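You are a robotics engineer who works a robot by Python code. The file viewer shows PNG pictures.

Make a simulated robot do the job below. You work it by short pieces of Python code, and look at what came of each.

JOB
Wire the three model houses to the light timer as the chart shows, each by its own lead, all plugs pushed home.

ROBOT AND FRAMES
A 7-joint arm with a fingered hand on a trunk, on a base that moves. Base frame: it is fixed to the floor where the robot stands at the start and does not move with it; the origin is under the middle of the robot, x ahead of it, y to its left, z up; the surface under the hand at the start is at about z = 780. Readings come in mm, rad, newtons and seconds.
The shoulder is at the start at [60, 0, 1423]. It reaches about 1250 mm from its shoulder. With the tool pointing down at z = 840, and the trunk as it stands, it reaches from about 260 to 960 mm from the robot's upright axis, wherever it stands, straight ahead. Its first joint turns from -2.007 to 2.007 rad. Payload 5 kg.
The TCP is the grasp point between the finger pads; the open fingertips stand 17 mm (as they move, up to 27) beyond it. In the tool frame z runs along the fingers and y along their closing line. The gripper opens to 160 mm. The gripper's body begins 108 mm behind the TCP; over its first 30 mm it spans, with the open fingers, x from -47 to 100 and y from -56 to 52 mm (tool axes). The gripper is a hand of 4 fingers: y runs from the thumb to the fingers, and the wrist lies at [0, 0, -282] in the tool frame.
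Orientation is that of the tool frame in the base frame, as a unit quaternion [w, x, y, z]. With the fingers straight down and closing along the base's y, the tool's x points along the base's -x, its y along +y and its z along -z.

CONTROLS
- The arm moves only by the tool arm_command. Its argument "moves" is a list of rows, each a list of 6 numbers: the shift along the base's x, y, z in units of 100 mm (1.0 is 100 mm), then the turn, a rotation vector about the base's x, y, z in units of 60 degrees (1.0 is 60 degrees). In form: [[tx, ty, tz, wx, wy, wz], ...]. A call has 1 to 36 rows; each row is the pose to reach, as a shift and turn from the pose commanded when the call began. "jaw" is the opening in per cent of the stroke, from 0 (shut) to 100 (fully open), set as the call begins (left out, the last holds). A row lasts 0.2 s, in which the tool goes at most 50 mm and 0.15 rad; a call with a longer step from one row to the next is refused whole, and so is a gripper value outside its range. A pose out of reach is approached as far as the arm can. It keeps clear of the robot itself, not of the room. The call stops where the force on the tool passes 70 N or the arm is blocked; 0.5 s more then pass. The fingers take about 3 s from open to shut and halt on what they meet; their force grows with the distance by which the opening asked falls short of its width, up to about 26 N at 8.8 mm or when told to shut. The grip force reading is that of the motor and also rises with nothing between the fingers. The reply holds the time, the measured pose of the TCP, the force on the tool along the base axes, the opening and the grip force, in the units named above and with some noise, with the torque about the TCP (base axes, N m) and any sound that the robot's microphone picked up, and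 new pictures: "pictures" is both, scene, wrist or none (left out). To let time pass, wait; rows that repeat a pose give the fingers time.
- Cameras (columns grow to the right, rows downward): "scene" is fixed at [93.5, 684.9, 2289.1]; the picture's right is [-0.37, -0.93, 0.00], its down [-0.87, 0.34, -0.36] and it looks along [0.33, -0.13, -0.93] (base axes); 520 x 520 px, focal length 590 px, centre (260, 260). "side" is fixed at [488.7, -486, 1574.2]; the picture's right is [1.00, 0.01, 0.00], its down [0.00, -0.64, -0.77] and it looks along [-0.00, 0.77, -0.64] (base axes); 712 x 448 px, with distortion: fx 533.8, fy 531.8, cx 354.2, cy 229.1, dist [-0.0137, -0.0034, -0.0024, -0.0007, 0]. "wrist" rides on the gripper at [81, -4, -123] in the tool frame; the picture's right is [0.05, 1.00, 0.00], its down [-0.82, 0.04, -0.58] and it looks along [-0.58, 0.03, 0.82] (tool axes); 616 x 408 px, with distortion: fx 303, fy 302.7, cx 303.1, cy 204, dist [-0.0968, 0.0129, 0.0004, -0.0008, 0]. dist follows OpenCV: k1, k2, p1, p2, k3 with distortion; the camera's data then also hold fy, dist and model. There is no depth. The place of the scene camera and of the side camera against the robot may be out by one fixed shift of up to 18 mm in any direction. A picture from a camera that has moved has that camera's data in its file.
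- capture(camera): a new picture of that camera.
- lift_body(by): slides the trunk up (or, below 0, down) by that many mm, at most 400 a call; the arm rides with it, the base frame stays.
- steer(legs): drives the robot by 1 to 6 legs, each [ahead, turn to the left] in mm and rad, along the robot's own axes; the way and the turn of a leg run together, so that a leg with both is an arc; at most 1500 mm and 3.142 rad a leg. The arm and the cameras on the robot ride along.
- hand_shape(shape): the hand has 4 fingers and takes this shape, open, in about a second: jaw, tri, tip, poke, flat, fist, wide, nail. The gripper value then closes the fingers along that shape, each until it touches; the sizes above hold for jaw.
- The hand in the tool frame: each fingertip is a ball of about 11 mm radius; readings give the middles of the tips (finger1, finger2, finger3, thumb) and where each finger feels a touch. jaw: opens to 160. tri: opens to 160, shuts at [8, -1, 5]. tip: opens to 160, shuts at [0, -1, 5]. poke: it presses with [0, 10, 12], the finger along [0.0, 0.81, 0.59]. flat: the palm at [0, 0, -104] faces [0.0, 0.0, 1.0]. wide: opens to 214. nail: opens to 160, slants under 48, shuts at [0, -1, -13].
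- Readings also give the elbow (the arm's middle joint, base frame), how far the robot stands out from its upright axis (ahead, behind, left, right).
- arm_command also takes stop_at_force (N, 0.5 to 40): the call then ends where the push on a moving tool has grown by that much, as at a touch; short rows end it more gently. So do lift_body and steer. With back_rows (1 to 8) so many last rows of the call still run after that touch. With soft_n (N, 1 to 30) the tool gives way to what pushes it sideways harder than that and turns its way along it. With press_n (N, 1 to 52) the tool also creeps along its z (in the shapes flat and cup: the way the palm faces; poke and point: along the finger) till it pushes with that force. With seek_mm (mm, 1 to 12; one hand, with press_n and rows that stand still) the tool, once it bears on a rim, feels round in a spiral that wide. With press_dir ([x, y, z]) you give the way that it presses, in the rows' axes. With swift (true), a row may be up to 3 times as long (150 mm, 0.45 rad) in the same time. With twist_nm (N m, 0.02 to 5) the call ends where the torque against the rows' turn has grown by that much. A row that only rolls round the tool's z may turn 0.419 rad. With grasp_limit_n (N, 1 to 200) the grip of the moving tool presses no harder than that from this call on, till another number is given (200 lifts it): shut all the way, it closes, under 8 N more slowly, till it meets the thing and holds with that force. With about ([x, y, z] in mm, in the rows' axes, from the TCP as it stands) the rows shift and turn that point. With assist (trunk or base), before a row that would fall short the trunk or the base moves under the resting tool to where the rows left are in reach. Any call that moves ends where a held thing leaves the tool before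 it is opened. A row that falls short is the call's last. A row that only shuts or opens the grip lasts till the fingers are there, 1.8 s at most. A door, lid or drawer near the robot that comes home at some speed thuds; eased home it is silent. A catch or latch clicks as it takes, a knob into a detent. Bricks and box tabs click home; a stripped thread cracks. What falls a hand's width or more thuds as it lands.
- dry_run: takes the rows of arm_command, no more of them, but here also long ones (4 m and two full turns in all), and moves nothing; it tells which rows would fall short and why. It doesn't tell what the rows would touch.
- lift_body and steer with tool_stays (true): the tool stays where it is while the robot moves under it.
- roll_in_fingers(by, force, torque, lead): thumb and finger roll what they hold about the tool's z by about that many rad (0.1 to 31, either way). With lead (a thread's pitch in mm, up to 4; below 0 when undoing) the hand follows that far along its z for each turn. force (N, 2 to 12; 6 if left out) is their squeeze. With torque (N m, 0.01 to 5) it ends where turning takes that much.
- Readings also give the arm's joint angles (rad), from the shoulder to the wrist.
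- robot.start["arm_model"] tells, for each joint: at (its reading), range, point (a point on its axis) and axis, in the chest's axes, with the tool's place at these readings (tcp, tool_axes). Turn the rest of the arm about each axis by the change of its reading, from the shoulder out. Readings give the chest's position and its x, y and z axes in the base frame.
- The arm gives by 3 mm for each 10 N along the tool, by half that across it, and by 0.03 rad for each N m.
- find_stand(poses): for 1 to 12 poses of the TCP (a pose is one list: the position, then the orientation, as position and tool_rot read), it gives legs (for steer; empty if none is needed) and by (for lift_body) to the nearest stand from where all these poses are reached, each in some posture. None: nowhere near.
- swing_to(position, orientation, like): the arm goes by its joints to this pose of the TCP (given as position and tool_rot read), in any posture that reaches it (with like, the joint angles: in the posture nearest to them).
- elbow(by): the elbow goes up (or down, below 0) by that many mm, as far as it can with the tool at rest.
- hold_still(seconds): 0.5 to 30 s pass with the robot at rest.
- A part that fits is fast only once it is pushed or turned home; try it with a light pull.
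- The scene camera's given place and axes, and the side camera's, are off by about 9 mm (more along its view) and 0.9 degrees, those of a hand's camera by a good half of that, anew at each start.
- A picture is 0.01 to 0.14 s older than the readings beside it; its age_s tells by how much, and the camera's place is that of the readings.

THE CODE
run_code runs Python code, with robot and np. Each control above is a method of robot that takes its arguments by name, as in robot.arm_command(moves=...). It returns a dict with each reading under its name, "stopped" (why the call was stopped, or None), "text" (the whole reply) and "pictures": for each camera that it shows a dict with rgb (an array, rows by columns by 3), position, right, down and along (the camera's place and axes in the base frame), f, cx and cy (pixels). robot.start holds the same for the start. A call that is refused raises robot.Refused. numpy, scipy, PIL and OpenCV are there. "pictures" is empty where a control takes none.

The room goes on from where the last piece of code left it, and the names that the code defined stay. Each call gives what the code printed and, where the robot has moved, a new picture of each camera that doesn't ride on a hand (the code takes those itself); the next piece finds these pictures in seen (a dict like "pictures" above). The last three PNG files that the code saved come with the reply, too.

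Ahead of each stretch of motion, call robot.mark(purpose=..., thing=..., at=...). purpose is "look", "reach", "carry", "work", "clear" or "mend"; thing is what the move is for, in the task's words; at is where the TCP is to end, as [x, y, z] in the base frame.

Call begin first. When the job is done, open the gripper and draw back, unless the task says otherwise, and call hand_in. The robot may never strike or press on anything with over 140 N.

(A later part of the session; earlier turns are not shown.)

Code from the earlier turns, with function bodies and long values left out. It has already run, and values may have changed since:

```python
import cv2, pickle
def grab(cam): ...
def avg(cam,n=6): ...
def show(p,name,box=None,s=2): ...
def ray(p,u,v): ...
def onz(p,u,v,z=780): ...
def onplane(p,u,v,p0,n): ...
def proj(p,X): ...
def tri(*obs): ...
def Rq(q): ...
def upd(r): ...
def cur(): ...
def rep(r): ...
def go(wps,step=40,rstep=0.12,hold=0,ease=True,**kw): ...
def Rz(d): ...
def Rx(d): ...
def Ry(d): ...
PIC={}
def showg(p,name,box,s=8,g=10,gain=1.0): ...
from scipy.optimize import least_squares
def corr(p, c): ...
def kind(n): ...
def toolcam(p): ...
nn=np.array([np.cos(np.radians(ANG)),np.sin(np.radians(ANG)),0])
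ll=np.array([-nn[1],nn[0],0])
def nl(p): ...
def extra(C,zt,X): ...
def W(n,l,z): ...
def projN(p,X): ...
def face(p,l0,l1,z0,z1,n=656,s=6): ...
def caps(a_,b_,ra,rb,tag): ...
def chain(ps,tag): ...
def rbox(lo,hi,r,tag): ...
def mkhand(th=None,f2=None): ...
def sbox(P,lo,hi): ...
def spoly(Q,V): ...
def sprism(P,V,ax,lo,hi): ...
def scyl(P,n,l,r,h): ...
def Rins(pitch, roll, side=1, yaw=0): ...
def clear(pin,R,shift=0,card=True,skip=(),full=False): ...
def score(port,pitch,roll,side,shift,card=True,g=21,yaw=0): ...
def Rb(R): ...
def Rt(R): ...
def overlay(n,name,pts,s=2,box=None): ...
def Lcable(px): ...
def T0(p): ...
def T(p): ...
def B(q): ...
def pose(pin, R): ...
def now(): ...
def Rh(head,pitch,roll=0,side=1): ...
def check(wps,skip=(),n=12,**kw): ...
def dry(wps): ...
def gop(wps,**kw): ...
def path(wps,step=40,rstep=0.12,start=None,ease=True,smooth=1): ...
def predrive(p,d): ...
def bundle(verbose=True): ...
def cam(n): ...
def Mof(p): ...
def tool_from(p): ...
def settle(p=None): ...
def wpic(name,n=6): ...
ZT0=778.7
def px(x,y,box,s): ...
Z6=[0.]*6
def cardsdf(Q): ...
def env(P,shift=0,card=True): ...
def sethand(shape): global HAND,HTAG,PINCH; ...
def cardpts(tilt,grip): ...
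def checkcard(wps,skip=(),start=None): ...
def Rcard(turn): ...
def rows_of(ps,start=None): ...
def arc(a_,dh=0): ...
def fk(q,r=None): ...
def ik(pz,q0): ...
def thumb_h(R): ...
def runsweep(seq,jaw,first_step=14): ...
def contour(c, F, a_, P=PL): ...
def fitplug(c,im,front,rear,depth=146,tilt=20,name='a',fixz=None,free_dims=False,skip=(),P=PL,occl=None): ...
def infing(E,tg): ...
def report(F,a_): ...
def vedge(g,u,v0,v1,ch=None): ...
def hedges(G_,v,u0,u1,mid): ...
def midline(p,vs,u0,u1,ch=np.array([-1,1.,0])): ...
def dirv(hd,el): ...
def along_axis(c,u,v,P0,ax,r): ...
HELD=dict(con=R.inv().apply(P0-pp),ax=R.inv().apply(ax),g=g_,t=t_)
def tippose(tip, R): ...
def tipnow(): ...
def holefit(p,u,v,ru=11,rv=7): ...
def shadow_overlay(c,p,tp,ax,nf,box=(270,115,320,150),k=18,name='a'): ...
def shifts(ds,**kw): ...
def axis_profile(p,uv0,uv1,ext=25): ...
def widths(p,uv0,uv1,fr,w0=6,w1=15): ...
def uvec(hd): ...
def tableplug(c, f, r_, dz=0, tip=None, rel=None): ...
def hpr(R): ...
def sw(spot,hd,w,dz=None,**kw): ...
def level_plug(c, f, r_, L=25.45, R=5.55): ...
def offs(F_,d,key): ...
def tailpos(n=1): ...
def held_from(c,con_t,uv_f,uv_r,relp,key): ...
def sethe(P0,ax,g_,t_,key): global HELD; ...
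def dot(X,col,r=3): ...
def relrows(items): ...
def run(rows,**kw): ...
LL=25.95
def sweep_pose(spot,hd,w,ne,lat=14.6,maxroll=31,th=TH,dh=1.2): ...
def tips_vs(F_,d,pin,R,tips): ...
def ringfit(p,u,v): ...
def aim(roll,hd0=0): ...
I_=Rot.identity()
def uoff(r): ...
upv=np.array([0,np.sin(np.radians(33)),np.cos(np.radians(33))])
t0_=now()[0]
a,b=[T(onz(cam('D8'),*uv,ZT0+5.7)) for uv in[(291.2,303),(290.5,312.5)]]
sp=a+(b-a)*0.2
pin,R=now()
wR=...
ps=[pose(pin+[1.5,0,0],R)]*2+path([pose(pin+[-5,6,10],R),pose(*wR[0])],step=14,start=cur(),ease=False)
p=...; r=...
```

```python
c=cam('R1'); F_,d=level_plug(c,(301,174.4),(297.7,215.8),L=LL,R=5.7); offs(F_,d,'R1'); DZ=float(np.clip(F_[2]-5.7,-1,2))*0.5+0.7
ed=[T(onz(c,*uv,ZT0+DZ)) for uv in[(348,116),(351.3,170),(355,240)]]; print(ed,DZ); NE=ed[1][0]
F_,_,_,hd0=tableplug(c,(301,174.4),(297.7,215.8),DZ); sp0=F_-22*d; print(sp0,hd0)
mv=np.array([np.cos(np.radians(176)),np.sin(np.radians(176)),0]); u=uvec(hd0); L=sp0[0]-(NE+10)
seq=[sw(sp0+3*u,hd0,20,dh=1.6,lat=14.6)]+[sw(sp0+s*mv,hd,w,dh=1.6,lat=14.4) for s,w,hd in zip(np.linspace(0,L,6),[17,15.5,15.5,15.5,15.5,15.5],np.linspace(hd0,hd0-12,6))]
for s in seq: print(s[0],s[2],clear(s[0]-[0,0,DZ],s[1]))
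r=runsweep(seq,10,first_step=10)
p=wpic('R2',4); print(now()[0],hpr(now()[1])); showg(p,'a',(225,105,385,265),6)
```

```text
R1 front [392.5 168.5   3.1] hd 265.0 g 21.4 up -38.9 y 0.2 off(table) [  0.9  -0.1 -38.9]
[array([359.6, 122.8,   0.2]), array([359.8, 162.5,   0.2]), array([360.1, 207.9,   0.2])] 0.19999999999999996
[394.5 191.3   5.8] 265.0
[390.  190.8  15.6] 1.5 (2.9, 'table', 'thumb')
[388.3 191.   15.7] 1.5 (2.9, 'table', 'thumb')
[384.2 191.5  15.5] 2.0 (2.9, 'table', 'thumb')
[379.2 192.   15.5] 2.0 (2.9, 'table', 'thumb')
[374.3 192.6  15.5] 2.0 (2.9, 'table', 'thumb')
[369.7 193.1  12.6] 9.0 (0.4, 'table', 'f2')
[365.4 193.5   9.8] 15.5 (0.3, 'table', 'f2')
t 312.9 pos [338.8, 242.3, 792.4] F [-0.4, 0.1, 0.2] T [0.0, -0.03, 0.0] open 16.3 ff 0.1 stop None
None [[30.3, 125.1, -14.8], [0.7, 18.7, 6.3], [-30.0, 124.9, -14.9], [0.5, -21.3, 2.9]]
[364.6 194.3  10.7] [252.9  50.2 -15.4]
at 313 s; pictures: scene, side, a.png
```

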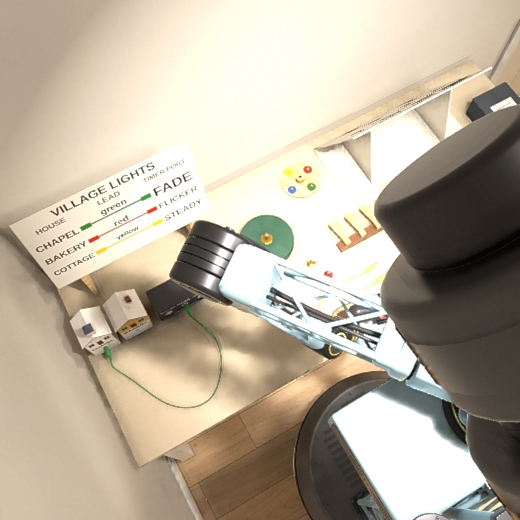

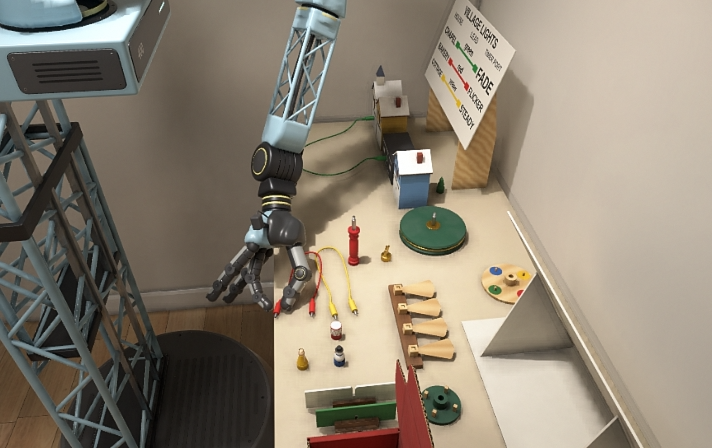

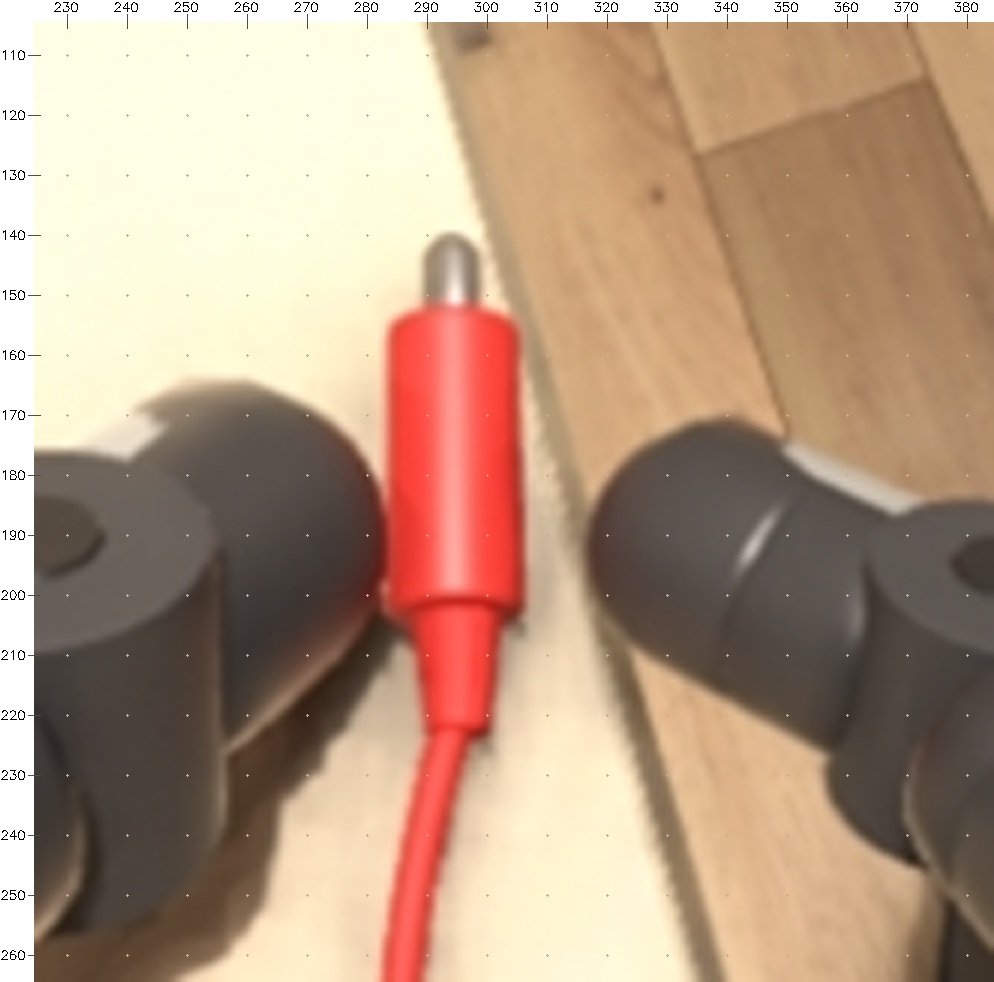

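```python
def level2(c,f,e,L=36.2,R=5.7,Re=2.8):
    def res(x):
        F_=x[:3]; d=np.array([np.cos(x[3]),np.sin(x[3]),0]); o=T(c['position']); out=[]
        for X,uv,r_ in((F_,f,R),(F_-L*d,e,Re)):
            w=o-X; w-=(w@d)*d; w/=np.linalg.norm(w); out+=list(proj(c,B(X+r_*w))-uv)
        return out
    a,b=T(onz(c,*f,ZT0+10)),T(onz(c,*e,ZT0+10)); s=least_squares(res,np.r_[a,np.arctan2(*(a-b)[[1,0]])]); x=s.x
    return x[:3],np.array([np.cos(x[3]),np.sin(x[3]),0])
for k,f,e in(('J5',(304.4,149.4),(300.4,222.3)),('M8',(302.7,147.5),(297,221.6)),('M7',(299.2,152),(293.6,224.3)),('N8',(303.3,146.3),(296.2,222)),('N5',(305.6,128.7),(300.3,202.5)),('J3',(295.2,149.8),(297,224.6)),('R1',(301,174.4),(296.2,234.6)),('R2',(294.2,151.4),(294.8,222.4))):
    offs(*level2(cam(k),f,e),k)
c=cam('R2'); print([T(onz(c,*uv,ZT0)) for uv in[(290,110),(299.5,140),(326.5,230)]])
```

```text
J5 front [360.3 428.9   4.4] hd 280.6 g 21.2 up -2.9 y 1.2 off(table) [ 0.4  0.1 -3.1]
M8 front [357.6 461.6   5.1] hd 258.4 g 21.0 up -0.6 y -0.2 off(table) [ 0.4 -0.1 -0.4]
M7 front [360.6 460.9   5.1] hd 259.1 g 20.3 up -4.7 y -1.7 off(table) [ 3.9 -0.7 -3.1]
N8 front [656.2 656.7  36.3] hd 359.1 g 20.6 up 1.7 y -0.3 off(table) [0.  1.2 1.2]
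N5 front [655.5 655.7  35.3] hd 0.5 g 30.1 up 0.8 y 0.7 off(table) [ 0.  -0.1  1.1]
J3 front [362.3 427.9   5.1] hd 282.2 g 18.8 up 1.7 y -1.7 off(table) [0.6 0.1 2.3]
R1 front [392.5 169.3   5.2] hd 265.0 g 20.6 up -36.8 y 0.2 off(table) [  0.9  -0.1 -36.7]
R2 front [363.2 172.3   5.3] hd 256.0 g 21.7 up -6.2 y -2.4 off(table) [ 3.8 -1.  -5.4]
[array([359. , 140.2,   0. ]), array([358.6, 161.1,   0. ]), array([358.3, 214. ,   0. ])]
at 313 s; pictures: none, as the robot has not moved
```

```python
L2=36.0; F_,d=level2(c,(294.2,151.4),(294.8,222.4),L2); NE=358.6; sp0=F_-20.3*d; print(sp0)
w=[((363.2,193.2,8.6),Rh(254,50,-21)),((361.5,193.3,7.0),Rh(253,50,-27)),((NE+1.0,193.6,6.2),Rh(252,50,-31))]
ps=path([pose(*x) for x in w],step=2.5,rstep=0.06,ease=False); ps+=[ps[-1]]
r=run(rows_of(ps),stop_at_force=10)
p=wpic('R3',4); print(now()[0],hpr(now()[1])); showg(p,'a',(225,105,385,265),6)
```

```text
[368.  192.4   6. ]
t 314.4 pos [332.2, 243.5, 788.3] F [0.4, -0.1, 0.8] T [0.0, 0.03, 0.02] open 16.4 ff 0.1 stop None
  F(n,l,h) [ 0.4 -0.2  0.8] None [30.3, 125.1, -14.8] {}
[360.1 193.8   4.2] [252.1  49.8 -30.8]
at 315 s; pictures: scene, side, a.png
```

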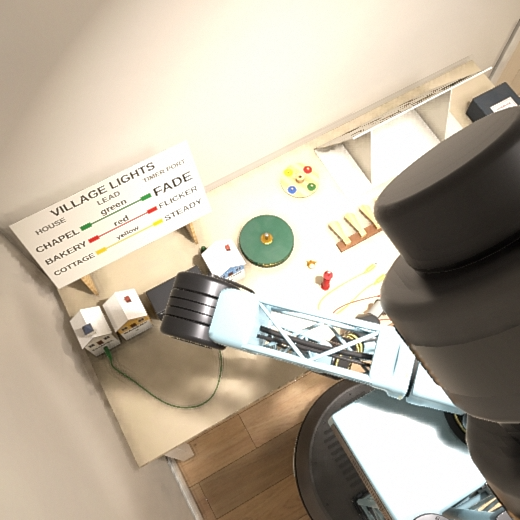

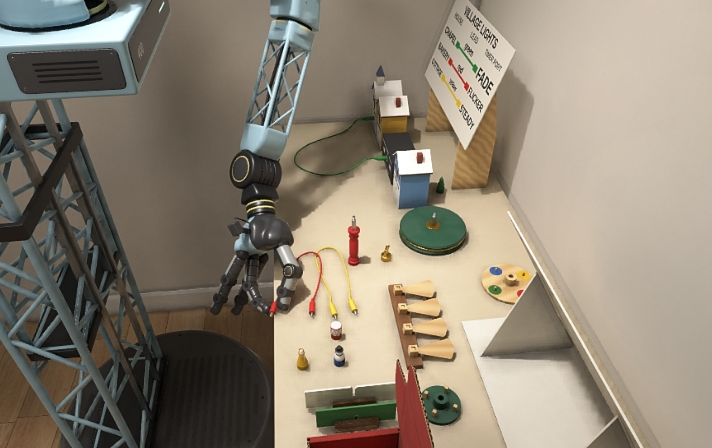

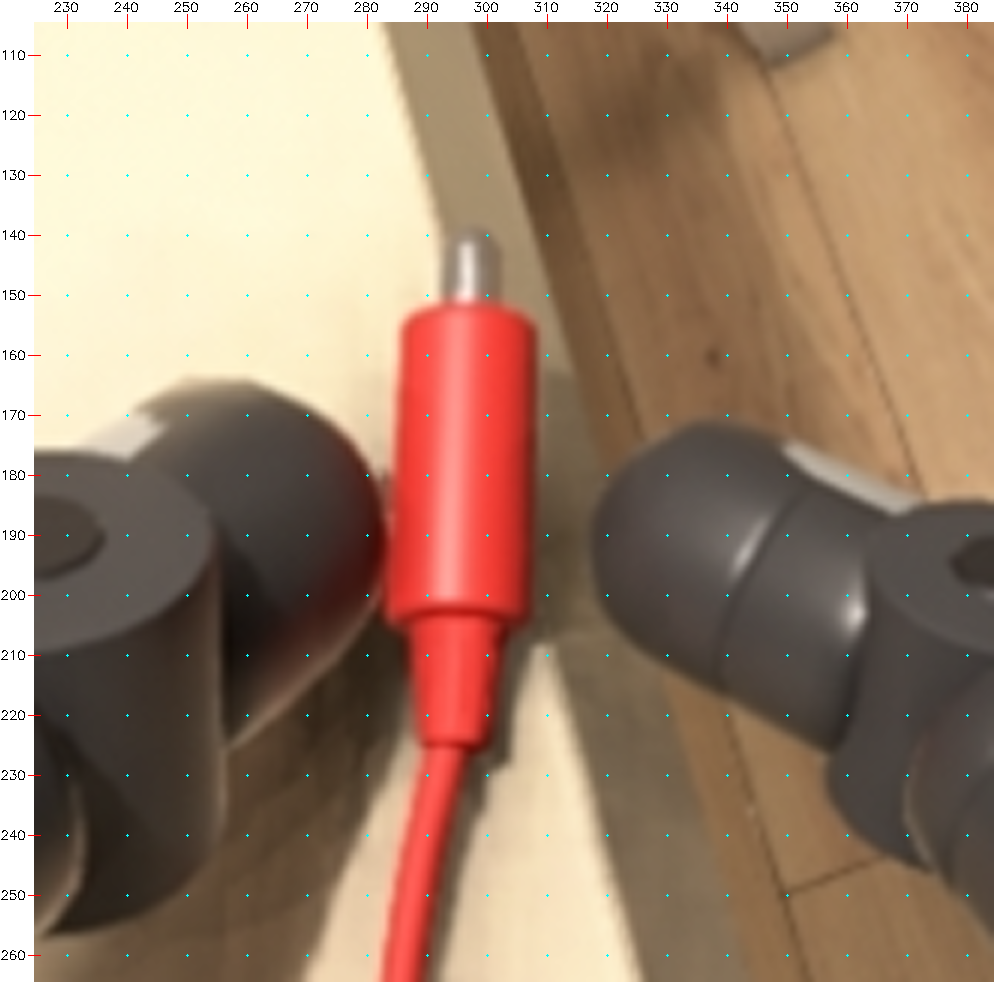

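```python
c=cam('R3'); F_,d=level2(c,(297.3,150.8),(294.5,224.7),L2); offs(F_,d,'R3'); print([T(onz(c,*uv,ZT0)) for uv in[(283.5,110),(292,138),(321,250)]])
pin,R=now(); a_=R.inv().apply(d); up=R.apply(np.array([a_[2],0,-a_[0]]))
r=run(relrows([(1.8*up-0.8*d,I_)]*2))
r=run([Z6]*3,jaw=0,grasp_limit_n=14); print(r['fingertips'],uoff(r)); p=wpic('R4',4); print(now()[0]); showg(p,'a',(225,105,385,265),6)
```

```text
R3 front [356.1 174.9   4.7] hd 252.5 g 19.2 up -0.6 y -1.9 off(table) [ 1.8 -0.6  0.5]
[array([358.6, 139.8,   0. ]), array([358.2, 160.1,   0. ]), array([359.1, 223.5,   0. ])]
t 315.1 pos [330.2, 243.1, 788.0] F [0.2, -0.4, -0.5] T [0.02, 0.0, -0.03] open 16.4 ff 0.1 stop None
  F(n,l,h) [ 0.1 -0.4 -0.5] None [30.3, 125.1, -14.8] {}
t 316.8 pos [330.3, 243.1, 787.9] F [-0.3, -0.2, -0.1] T [0.04, 0.01, 0.02] open 8.7 ff 14.1 stop None
  F(n,l,h) [-0.2 -0.6  0.2] [None, [0.2, 5.1, 4.6], None, [-0.8, -6.2, 3.3]] [30.5, 100.8, 2.4] {}
[[30.5, 100.8, 2.4], [-0.3, 12.4, 6.4], [-30.4, 101.8, 2.0], [-0.9, -15.7, 2.5]] 0.6
[360.  194.9   6.9]
at 317 s; pictures: scene, side, a.png
```

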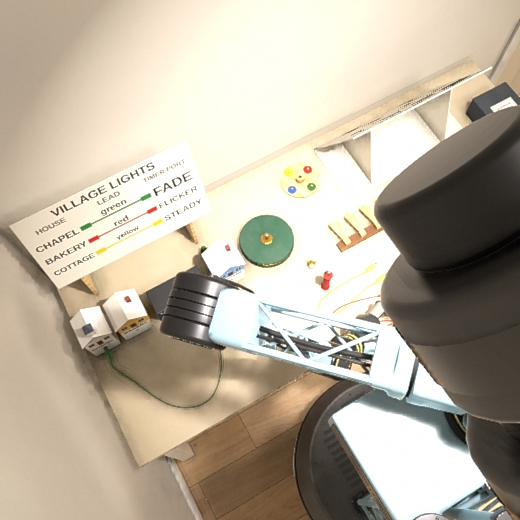

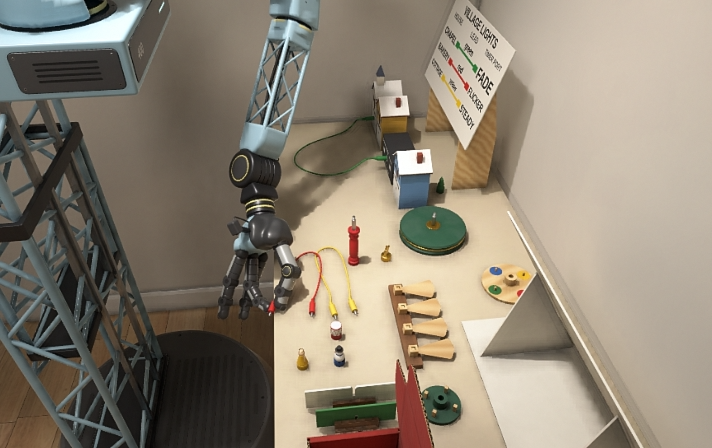

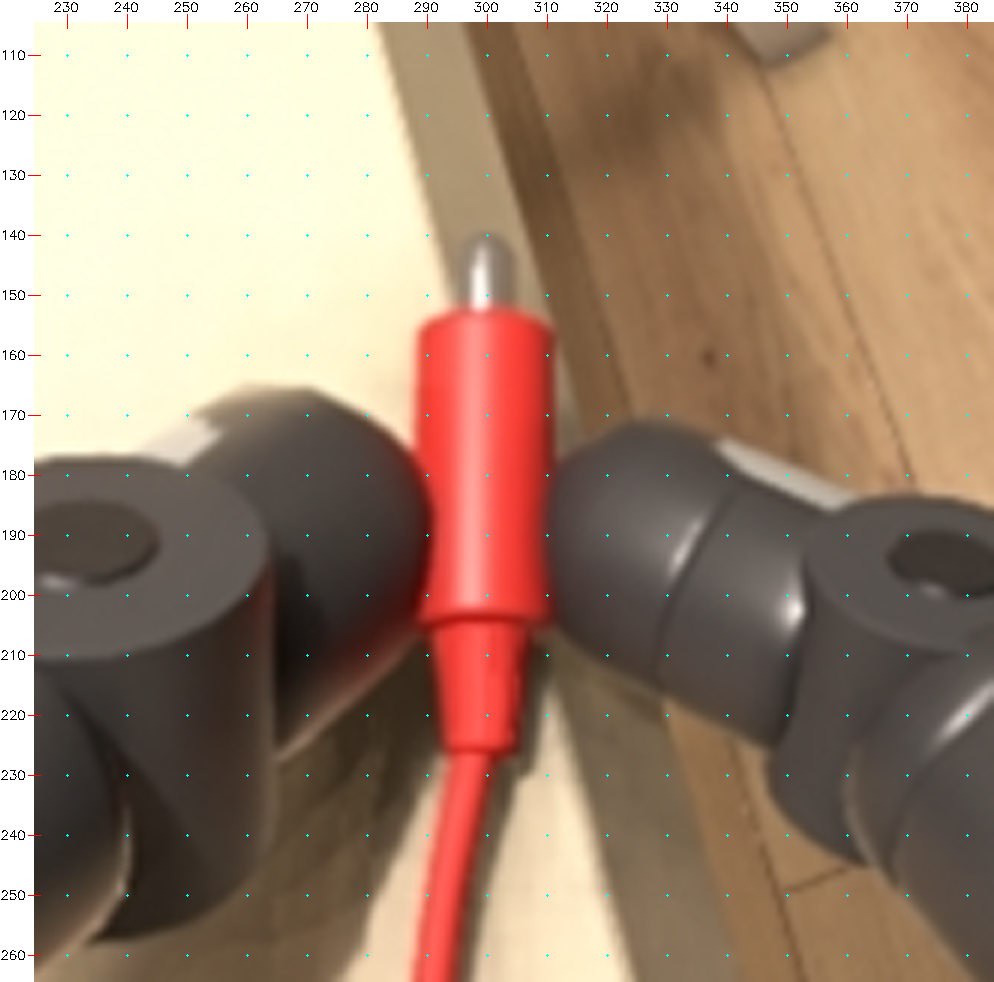

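```python
p_,R_=now()
w1=[(p_+[-3,0,24],Rh(254,50,-26)),((395,195,170),Rh(265,49,-6)),((422,172,330),Rh(270,48,0)),((422,190,405),Rh(272,48,0))]
w2=[((400,400,415),Rh(278,48,0)),((378,640,405),Rh(284,48,0))]
print(check(w1[1:]+w2,start=pose(*w1[0]))); t_=dry(w1+w2); print(t_)
robot.mark(purpose='carry',thing='red lead, first plug to the BAKERY port',at=[float(x) for x in pose((630,795,33),Rh(0,47,21))[0]])
if 'every row' in t_:
    ps=path([pose(*w1[0])],step=9,ease=False); ps+=path([pose(*w) for w in w1[1:]+w2],step=29,start=ps[-1],smooth=5); print(len(ps))
    if len(ps)<=36:
        r=run(rows_of(ps)); print(r['joint angles'],T(np.array(r['elbow']))); r=upd(robot.hold_still(seconds=6.0))
        p=wpic('R5',1); print(now()[0]); show(p,'w'); PIC['D9']=grab('side'); PIC['S9']=grab('scene'); show(PIC['D9'],'a',(200,20,400,240),4)
```

```text
((27.0, 'table', 'f2'), [360.0, 195.0, 42.0])
would fall short: row 3, 4, 5 (row 3: joint 4 at its end (1 is at the shoulder); short by 12.0 mm and 0.017 rad; another posture of the arm reaches the last pose; with assist the robot looks for a place from which the rows are in reach)
fingertips at the last pose, as now bent (base frame): [[206.0, 629.0, 1208.0], [282.0, 677.0, 1183.0], [191.0, 667.0, 1163.0], [308.0, 690.0, 1186.0]]
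at 317 s; pictures: scene, side
```

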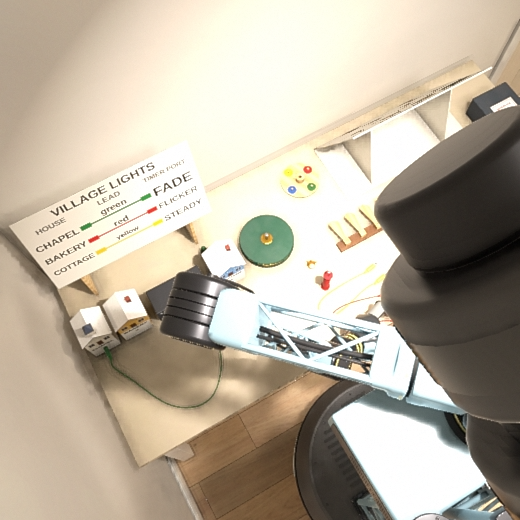

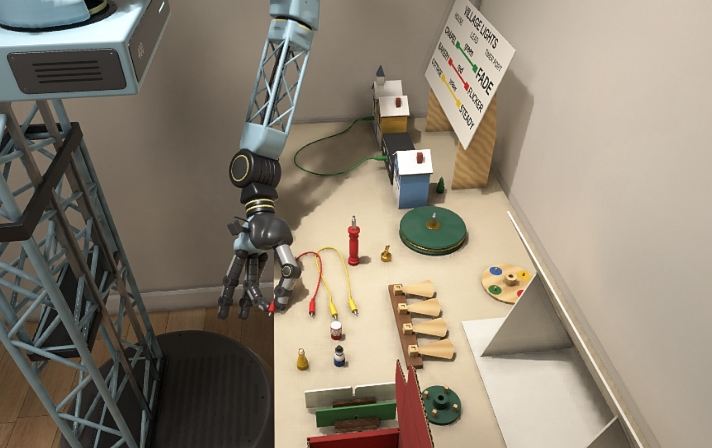

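```python
w1=[(p_+[-3,0,24],Rh(253,50,-26)),((395,195,170),Rh(253,49,-2)),((425,175,330),Rh(255,48,15)),((425,190,405),Rh(256,48,18))]
w2=[((402,400,415),Rh(268,48,12)),((378,640,405),Rh(284,48,0))]
print(check(w1[1:]+w2,start=pose(*w1[0]))); t_=dry(w1+w2); print(t_)
if 'every row' in t_:
    ps=path([pose(*w1[0])],step=9,ease=False); ps+=path([pose(*w) for w in w1[1:]+w2],step=29,start=ps[-1],smooth=5); print(len(ps))
    if len(ps)<=36:
        r=run(rows_of(ps)); print(r['joint angles'],T(np.array(r['elbow']))); r=upd(robot.hold_still(seconds=6.0))
        p=wpic('R5',1); print(now()[0]); show(p,'w'); PIC['D9']=grab('side'); PIC['S9']=grab('scene'); show(PIC['D9'],'a',(200,20,400,240),4)
```

```text
((27.0, 'table', 'f2'), [360.0, 195.0, 42.0])
every row is in reach
fingertips at the last pose, as now bent (base frame): [[206.0, 629.0, 1208.0], [282.0, 677.0, 1183.0], [191.0, 667.0, 1163.0], [308.0, 690.0, 1186.0]]
33
t 324.0 pos [292.6, 684.9, 1187.3] F [-0.4, 0.8, -0.1] T [0.01, 0.01, 0.02] open 8.5 ff 14.0 stop None
  F(n,l,h) [-0.3  0.8 -0.1] [None, [-0.2, 4.8, 5.4], None, [-0.2, -5.9, 4.5]] [30.5, 96.8, 4.0] {}
[-0.843, 0.735, 0.386, 2.025, -0.688, 1.323, -1.641] [327.3 596.3 987.1]
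[377.7 638.8 403.3]
at 330 s; pictures: scene, side, w.png, a.png
```

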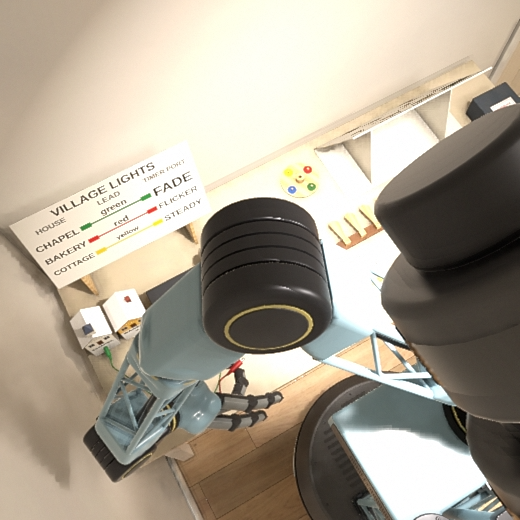

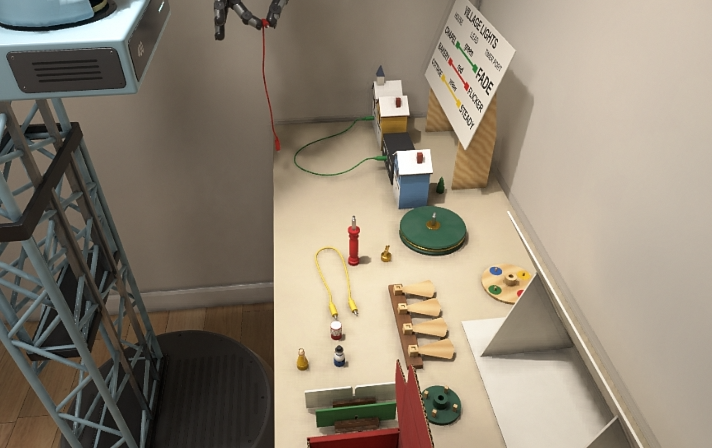

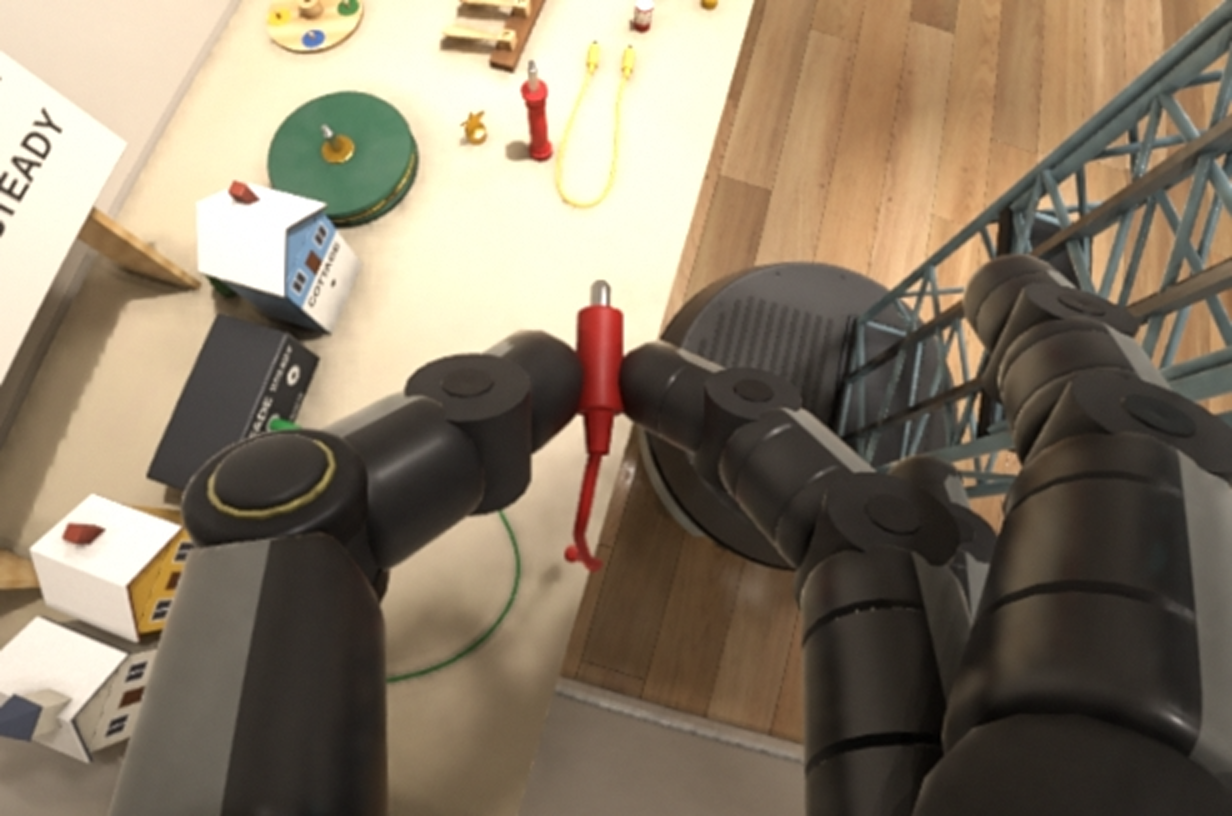

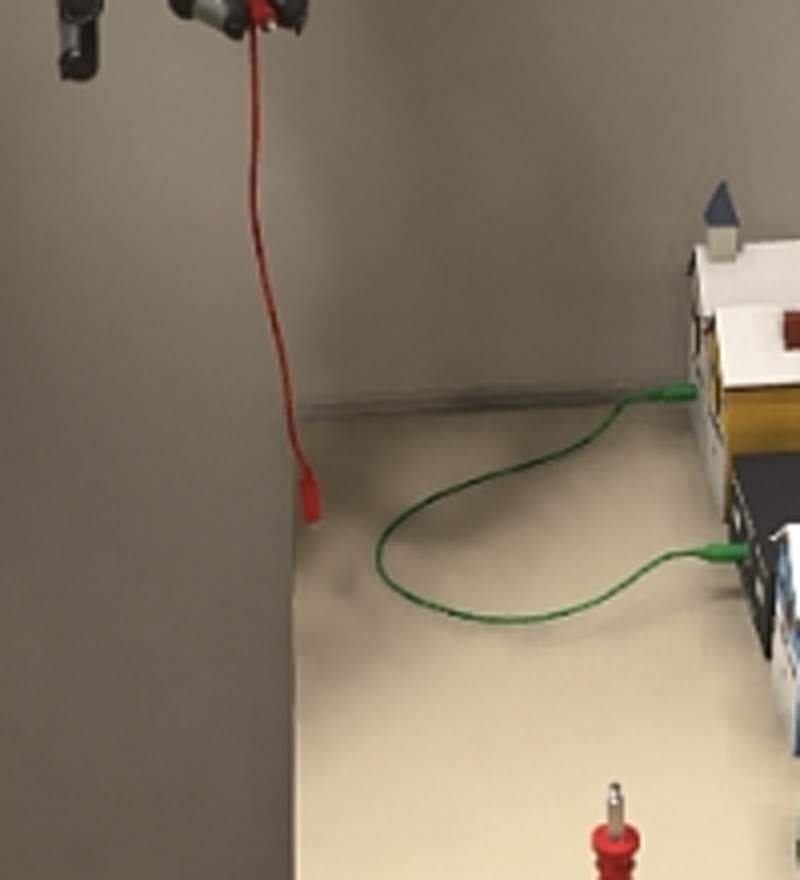

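```python
def redtail():
    sd=grab('side'); g=sd['rgb'].astype(int); m=(g[...,0]-g[...,1]>50); m[:125]=0; m[:,330:]=0; m[200:]=0
    m=cv2.erode(m.astype(np.uint8),np.ones((3,3),np.uint8)); Y,X=np.nonzero(m); return (round(float(X.mean()),1),round(float(Y.mean()),1)) if len(X) else None
print([redtail() for i in range(6)])
X,e=tri((cam('D9'),277.4,145.5),(cam('R5'),286,276.5)); print(T(X),e); X2,e=tri((cam('D9'),278.2,151.5),(cam('R5'),286,276.5)); print('tip',T(X2),e)
gl=[T(onz(cam('D9'),*uv,ZT0+2)) for uv in[(295,159),(299,167),(310,172.5),(327,175),(345,171.5),(300,150),(312,143),(330,137)]]; print(np.round(gl,0).tolist())
for ro in(16,20,24,28): print(ro,clear(np.array([641,797.4,34.]),Rh(0,47,ro),card=False,full=True)[:4])
```

```text
[(277.0, 143.5), (277.0, 143.8), (276.9, 143.5), (277.0, 143.8), (277.0, 143.7), (277.0, 143.7)]
[378.  683.6  76.4] [0.7, 0.7]
tip [378.3 683.9  58.4] [0.8, 0.8]
[[420.0, 734.0, 2.0], [429.0, 692.0, 2.0], [457.0, 662.0, 2.0], [501.0, 645.0, 2.0], [549.0, 656.0, 2.0], [436.0, 780.0, 2.0], [472.0, 815.0, 2.0], [526.0, 843.0, 2.0]]
16 [(6.2, 'bak', 'thumb'), (10.8, 'timer', 'curl'), (16.0, 'table', 'thumb'), (27.6, 'cha', 'thumb')]
20 [(6.2, 'bak', 'thumb'), (14.8, 'table', 'thumb'), (17.3, 'timer', 'curl'), (27.5, 'cha', 'thumb')]
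24 [(6.2, 'bak', 'thumb'), (13.6, 'table', 'thumb'), (23.6, 'timer', 'curl'), (27.4, 'cha', 'thumb')]
28 [(6.2, 'bak', 'thumb'), (12.4, 'table', 'thumb'), (17.4, 'wall', 'wrist'), (27.5, 'cha', 'thumb')]
at 330 s; pictures: none, as the robot has not moved
```

```python
wI=[((379,613,350),Rh(284,48)),((382,655,290),Rh(295,48)),((395,735,215),Rh(323,48,3)),((450,790,140),Rh(349,48,10)),((540,797,75),Rh(360,47,18)),((606,795,39),Rh(360,47,19))]
ps=path([pose(*wI[0])],step=8,ease=False)[:-1]; ps+=path([pose(*w) for w in wI[1:]],step=22,rstep=0.1,smooth=2,start=ps[-1]); ps+=[ps[-1]]; print(len(ps),check(wI)); t_=dry(wI); print(t_)
if len(ps)<=36 and 'every row' in t_ and check(wI)[0][0]>12:
    r=run(rows_of(ps)); print(r['joint angles'],uoff(r))
    p=wpic('R6',12); print(now()[0],hpr(now()[1])); show(p,'w',s=2); showg(p,'a',(235,85,345,235),s=7,g=10,gain=1.3)
```

```text
31 ((20.1, 'table', 'thumb'), [606.0, 795.0, 39.0])
every row is in reach
fingertips at the last pose, as now bent (base frame): [[531.0, 787.0, 872.0], [503.0, 853.0, 824.0], [493.0, 768.0, 830.0], [498.0, 881.0, 816.0]]
t 336.7 pos [497.6, 867.0, 820.8] F [0.0, 0.0, 0.1] T [-0.02, -0.02, -0.02] open 6.9 ff 14.2 stop None
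  F(n,l,h) [0.  0.  0.1] [None, [-0.1, 5.2, 6.0], None, [-0.3, -7.8, 4.6]] [29.9, 93.6, 4.2] {}
[-0.997, 1.428, 0.077, 1.545, -1.689, 0.908, -2.236] 0.1
[606.7 795.2  39.1] [ 0.2 46.8 18.6]
at 337 s; pictures: scene, side, w.png, a.png
```

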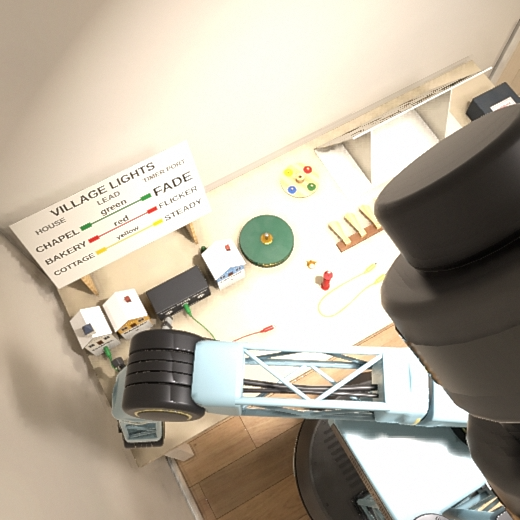

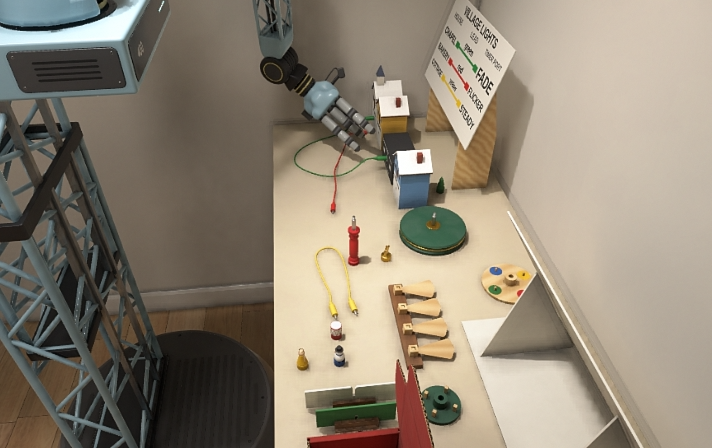

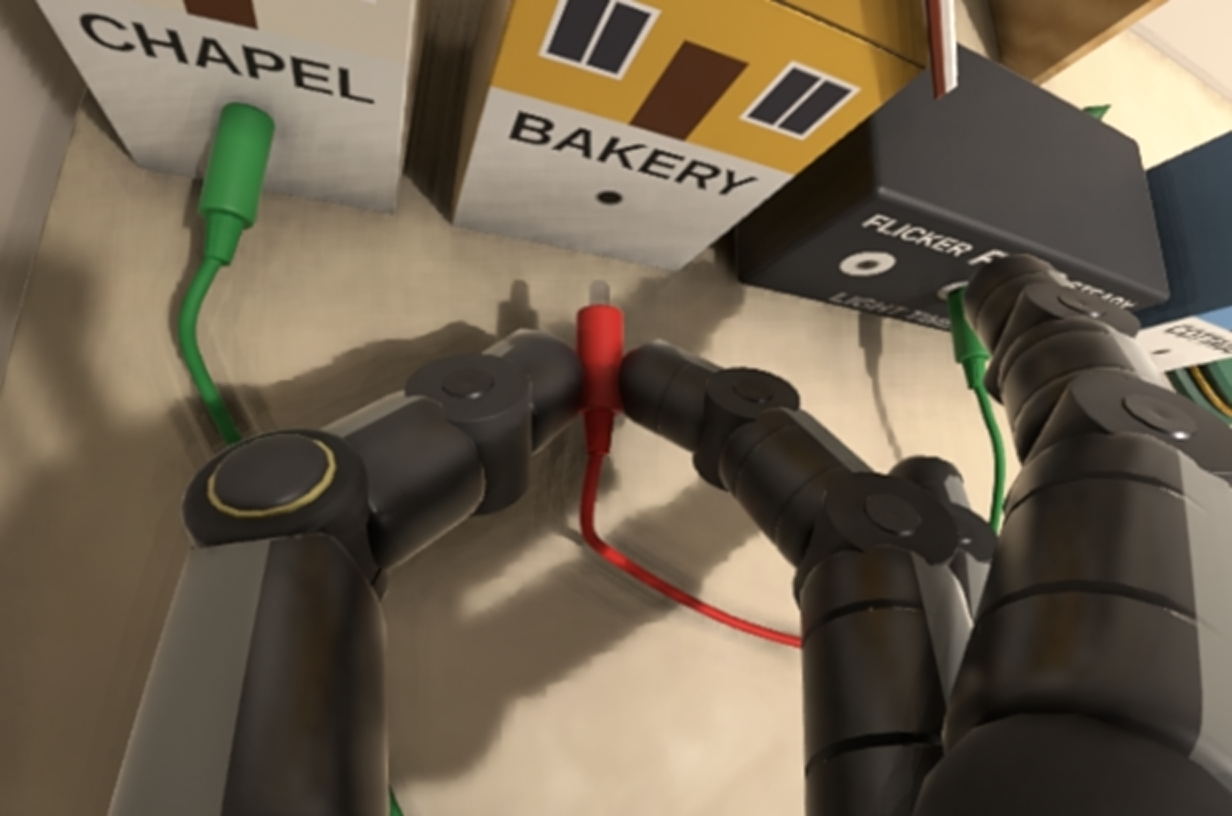

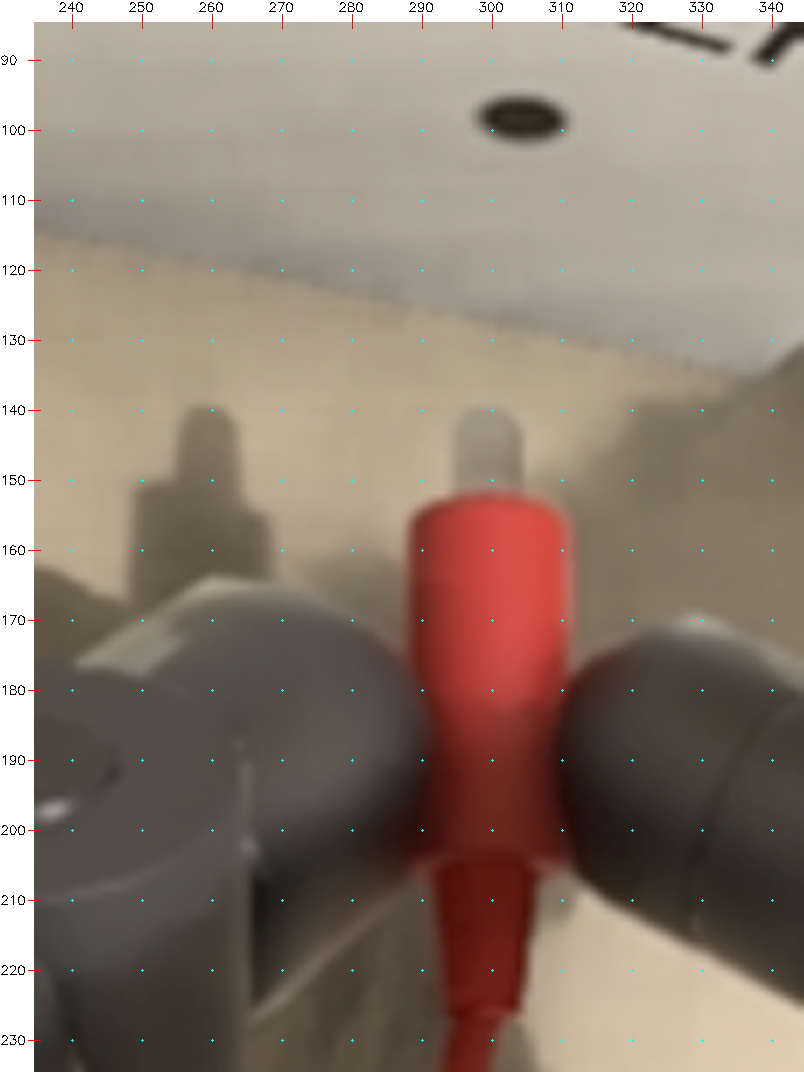

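```python
c=cam('R6'); p=PIC['R6']; g=p['rgb'].astype(float); h=holefit(p,304.2,98.3); print(h)
E_=[T(onz(c,u,vedge(g,u,int(114.5+(u-235)*0.2)-4,int(114.5+(u-235)*0.2)+5,np.array([1,0,-1.])),ZT0)) for u in range(238,332,10)]; print(np.round(E_,1)[:,0].tolist()); nf=np.median([e[0] for e in E_])
HOLE=T(onplane(c,*h[:2],B((nf,0,0)),nn)); print('hole',HOLE)
m=widths(p,(299.8,152),(299.3,203),np.linspace(.1,.4,4),8,14); print(m.round(2).tolist()); m2=widths(p,(299.3,203),(298.7,226),[.3,.6,.85],3,9); print(m2.round(2).tolist())
def pitchscan(key,con,uf,ur,front,tip,rear,end,shadow,rng):
    c=cam(key); sh=T(onz(c,*shadow,ZT0)) if shadow else None
    for relp in rng:
        P0,ax=held_from(c,con,uf,ur,relp,key); g_=along_axis(c,*front,P0,ax,5.7); t_=along_axis(c,*tip,P0,ax,2.2); b_=along_axis(c,*rear,P0,ax,5.7); e_=along_axis(c,*end,P0,ax,2.8)
        tp=T(P0+t_*ax); s=''
        if shadow: dl=sh-tp; s=('light',(dl/-dl[2]).round(3).tolist()[:2],'exp',[round((tp[0]+19)/1915,3),round((tp[1]-119)/1915,3)],'daz',round(np.degrees(np.arctan2(dl[1],dl[0])-np.arctan2(tp[1]-119,tp[0]+19)),1))
        print(relp,'hd',round(np.degrees(np.arctan2(ax@ll,ax@nn)),1),'el',round(np.degrees(np.arcsin(ax[2])),1),'g',round(g_,1),'L',round(g_-b_,2),'f-e',round(g_-e_,2),'NL',round(t_-g_,1),'tip',tp,*s)
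con=np.array([0.2,-1.2,5.1]); pitchscan('R6',con,m[1,:2],m2[1,:2],(299.8,151.9),(299.4,139.3),(299.3,203.2),(298.7,226.1),(259.8,139.4),(46,48,50,52,54))
```

```text
(np.float64(304.2638626772896), np.float64(98.43878047204682), np.float64(12.59404261532739), np.float64(6.743494193026786))
[660.6, 660.8, 660.6, 660.6, 660.6, 660.6, 660.5, 660.6, 660.6, 660.5]
hole [660.6 793.3  34.3]
[[299.7, 157.1, 23.3], [299.7, 162.2, 23.6], [299.75, 167.3, 23.6], [299.3, 172.4, 22.6]]
[[298.97, 209.9, 14.7], [298.89, 216.8, 12.9], [298.94, 222.55, 11.7]]
46 hd 1.9 el 0.3 g 18.1 L 25.04 f-e 35.32 NL 8.0 tip [632.8 796.3  39.4] light [0.364, 0.321] exp [np.float64(0.34), np.float64(0.354)] daz -4.7
48 hd 1.2 el -1.6 g 18.2 L 25.35 f-e 35.56 NL 8.2 tip [633.1 796.   38.6] light [0.364, 0.336] exp [np.float64(0.341), np.float64(0.354)] daz -3.3
50 hd 0.5 el -3.5 g 18.2 L 25.69 f-e 35.84 NL 8.5 tip [633.4 795.7  37.7] light [0.363, 0.352] exp [np.float64(0.341), np.float64(0.353)] daz -1.9
52 hd -0.2 el -5.3 g 18.4 L 26.08 f-e 36.18 NL 8.9 tip [633.8 795.4  36.7] light [0.363, 0.37] exp [np.float64(0.341), np.float64(0.353)] daz -0.4
54 hd -0.8 el -7.2 g 18.5 L 26.51 f-e 36.57 NL 9.2 tip [634.2 795.1  35.8] light [0.362, 0.389] exp [np.float64(0.341), np.float64(0.353)] daz 1.1
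at 337 s; pictures: none, as the robot has not moved
```

```python
P0,ax=held_from(c,con,m[1,:2],m2[1,:2],51,'R6'); sethe(P0,ax,18.3,27.3,'R6')
R5,x=aim(19); print(x); w=[tippose(HOLE+[-4.2,0,0],R5)]; print(w[0][0],check(w),clear(w[0][0]+[14,3,0],R5,card=False,full=True)[:3])
r=gop(w,step=4.5,rstep=0.03,hold=1,stop_at_force=3,grasp_limit_n=24); print(r['fingertips'],r['touch'],uoff(r))
p=wpic('R7',12); c=cam('R7'); print(tipnow(),hpr(now()[1])); showg(p,'a',(255,110,345,230),s=8,g=10,gain=1.2)
```

```text
{'con': array([ 0.2, -1.1,  5.1]), 'ax': array([ 0.6, -0. ,  0.8]), 'g': 18.3, 't': 27.3, 'tip': array([17.4, -1.8, 26.3])}
[-1.5 51.5]
[629.  793.   34.2] ((15.2, 'table', 'thumb'), [629.0, 793.0, 34.0]) [(3.8, 'bak', 'thumb'), (15.2, 'table', 'thumb'), (17.4, 'timer', 'curl')]
t 338.6 pos [519.7, 867.7, 818.0] F [-0.3, -0.2, -0.6] T [-0.02, 0.04, 0.02] open 7.7 ff 24.1 stop None
  pinch [629.8 794.3  35.9]
[[29.7, 96.1, 4.7], [-0.3, 12.4, 6.4], [-29.2, 94.7, 5.5], [0.3, -15.2, 2.4]] [None, [-0.2, 6.1, 5.0], None, [-0.1, -6.1, 4.3]] -0.3
[655.6 793.8  35.7] [358.5  51.4  19.3]
at 339 s; pictures: scene, side, a.png
```

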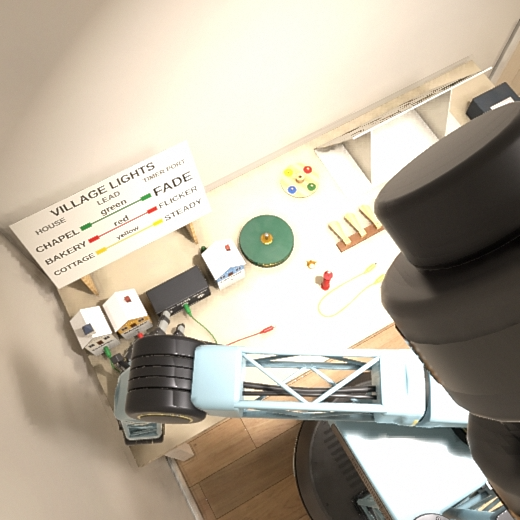

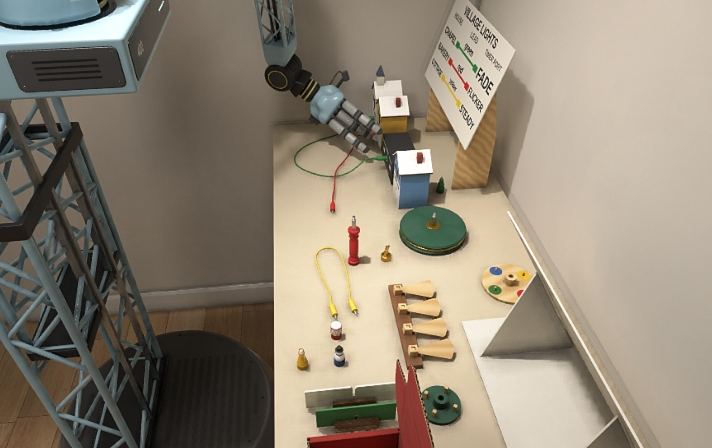

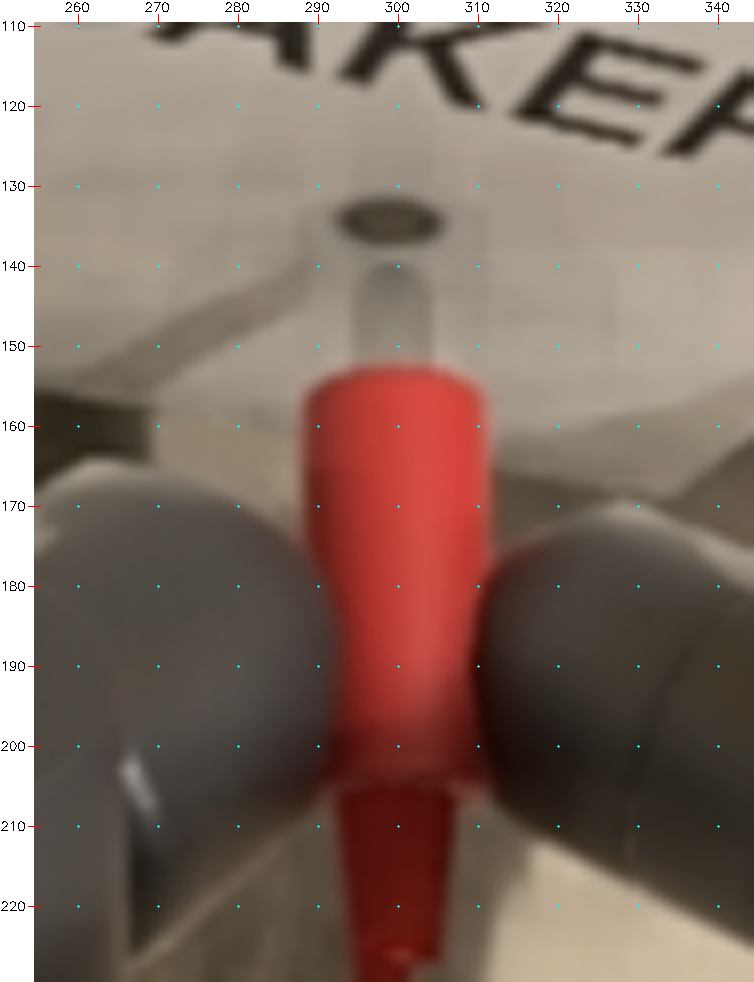

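```python
g=p['rgb'].astype(float); h=holefit(p,299,134.5,10,5); print(h)
E_=[T(onz(c,u,vedge(g,u,int(155+(u-255)*0.185)-3,int(155+(u-255)*0.185)+4),ZT0)) for u in (236,244,252,258,274,280,316,322,328)]; print(np.round(E_,1)[:,0].tolist()); nf=np.median([e[0] for e in E_])
H_=T(onplane(c,*h[:2],B((nf,0,0)),nn)); print('hole',H_,'tip',tipnow(),H_-tipnow(),proj(c,B(tipnow())))
Ld=0.35*nn+0.355*ll-np.array([0,0,1.]); shadow_overlay(c,p,B(tipnow()),cur()[1].apply(HELD['ax']),nf,box=(255,124,315,162),k=16)
```

```text
(np.float64(298.88165391502525), np.float64(134.61142764121766), np.float64(13.999926736044511), np.float64(6.628278512248735))
[662.9, 659.3, 659.9, 660.1, 661.5, 661.7, 659.7, 659.9, 658.5]
hole [659.9 793.9  34.1] tip [655.6 793.8  35.7] [ 4.3  0.1 -1.6] [300.  140.8]
at 339 s; pictures: a.png
```

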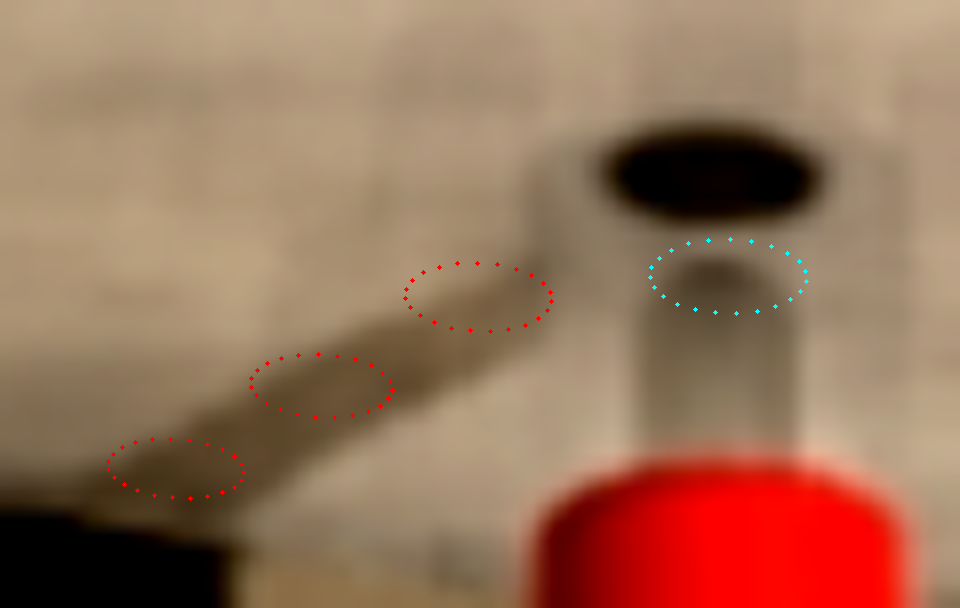

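```python
robot.mark(purpose="work",thing="push the red plug home in the BAKERY port",at=[float(x) for x in cur()[0]+14*nn])
t0_=tipnow()
r=run(relrows([((0.8,-0.1,-1.2),I_)]+[((x,-0.1,-1.2),I_) for x in np.arange(2,10.1,1.15)]),stop_at_force=3.5)
p=wpic('R8',8); c=cam('R8'); print(tipnow()-t0_); showg(p,'a',(275,122,325,172),s=16,g=5,gain=1.3)
```

```text
t 340.8 pos [524.8, 869.1, 816.3] F [-1.6, -1.5, 0.4] T [0.01, -0.01, -0.07] open 7.7 ff 23.7 stop stopped in row 8: the force on the tool changed by as much as was asked; the commanded pose now lies on the row's line, as far along as the tool got
  F(n,l,h) [-1.8 -1.3  0.4] [None, [0.5, 6.4, 5.2], None, [-0.3, -5.5, 4.0]] [29.7, 96.1, 4.7] {}
[ 5.9 -0.  -1.6]
at 341 s; pictures: scene, side, a.png
```

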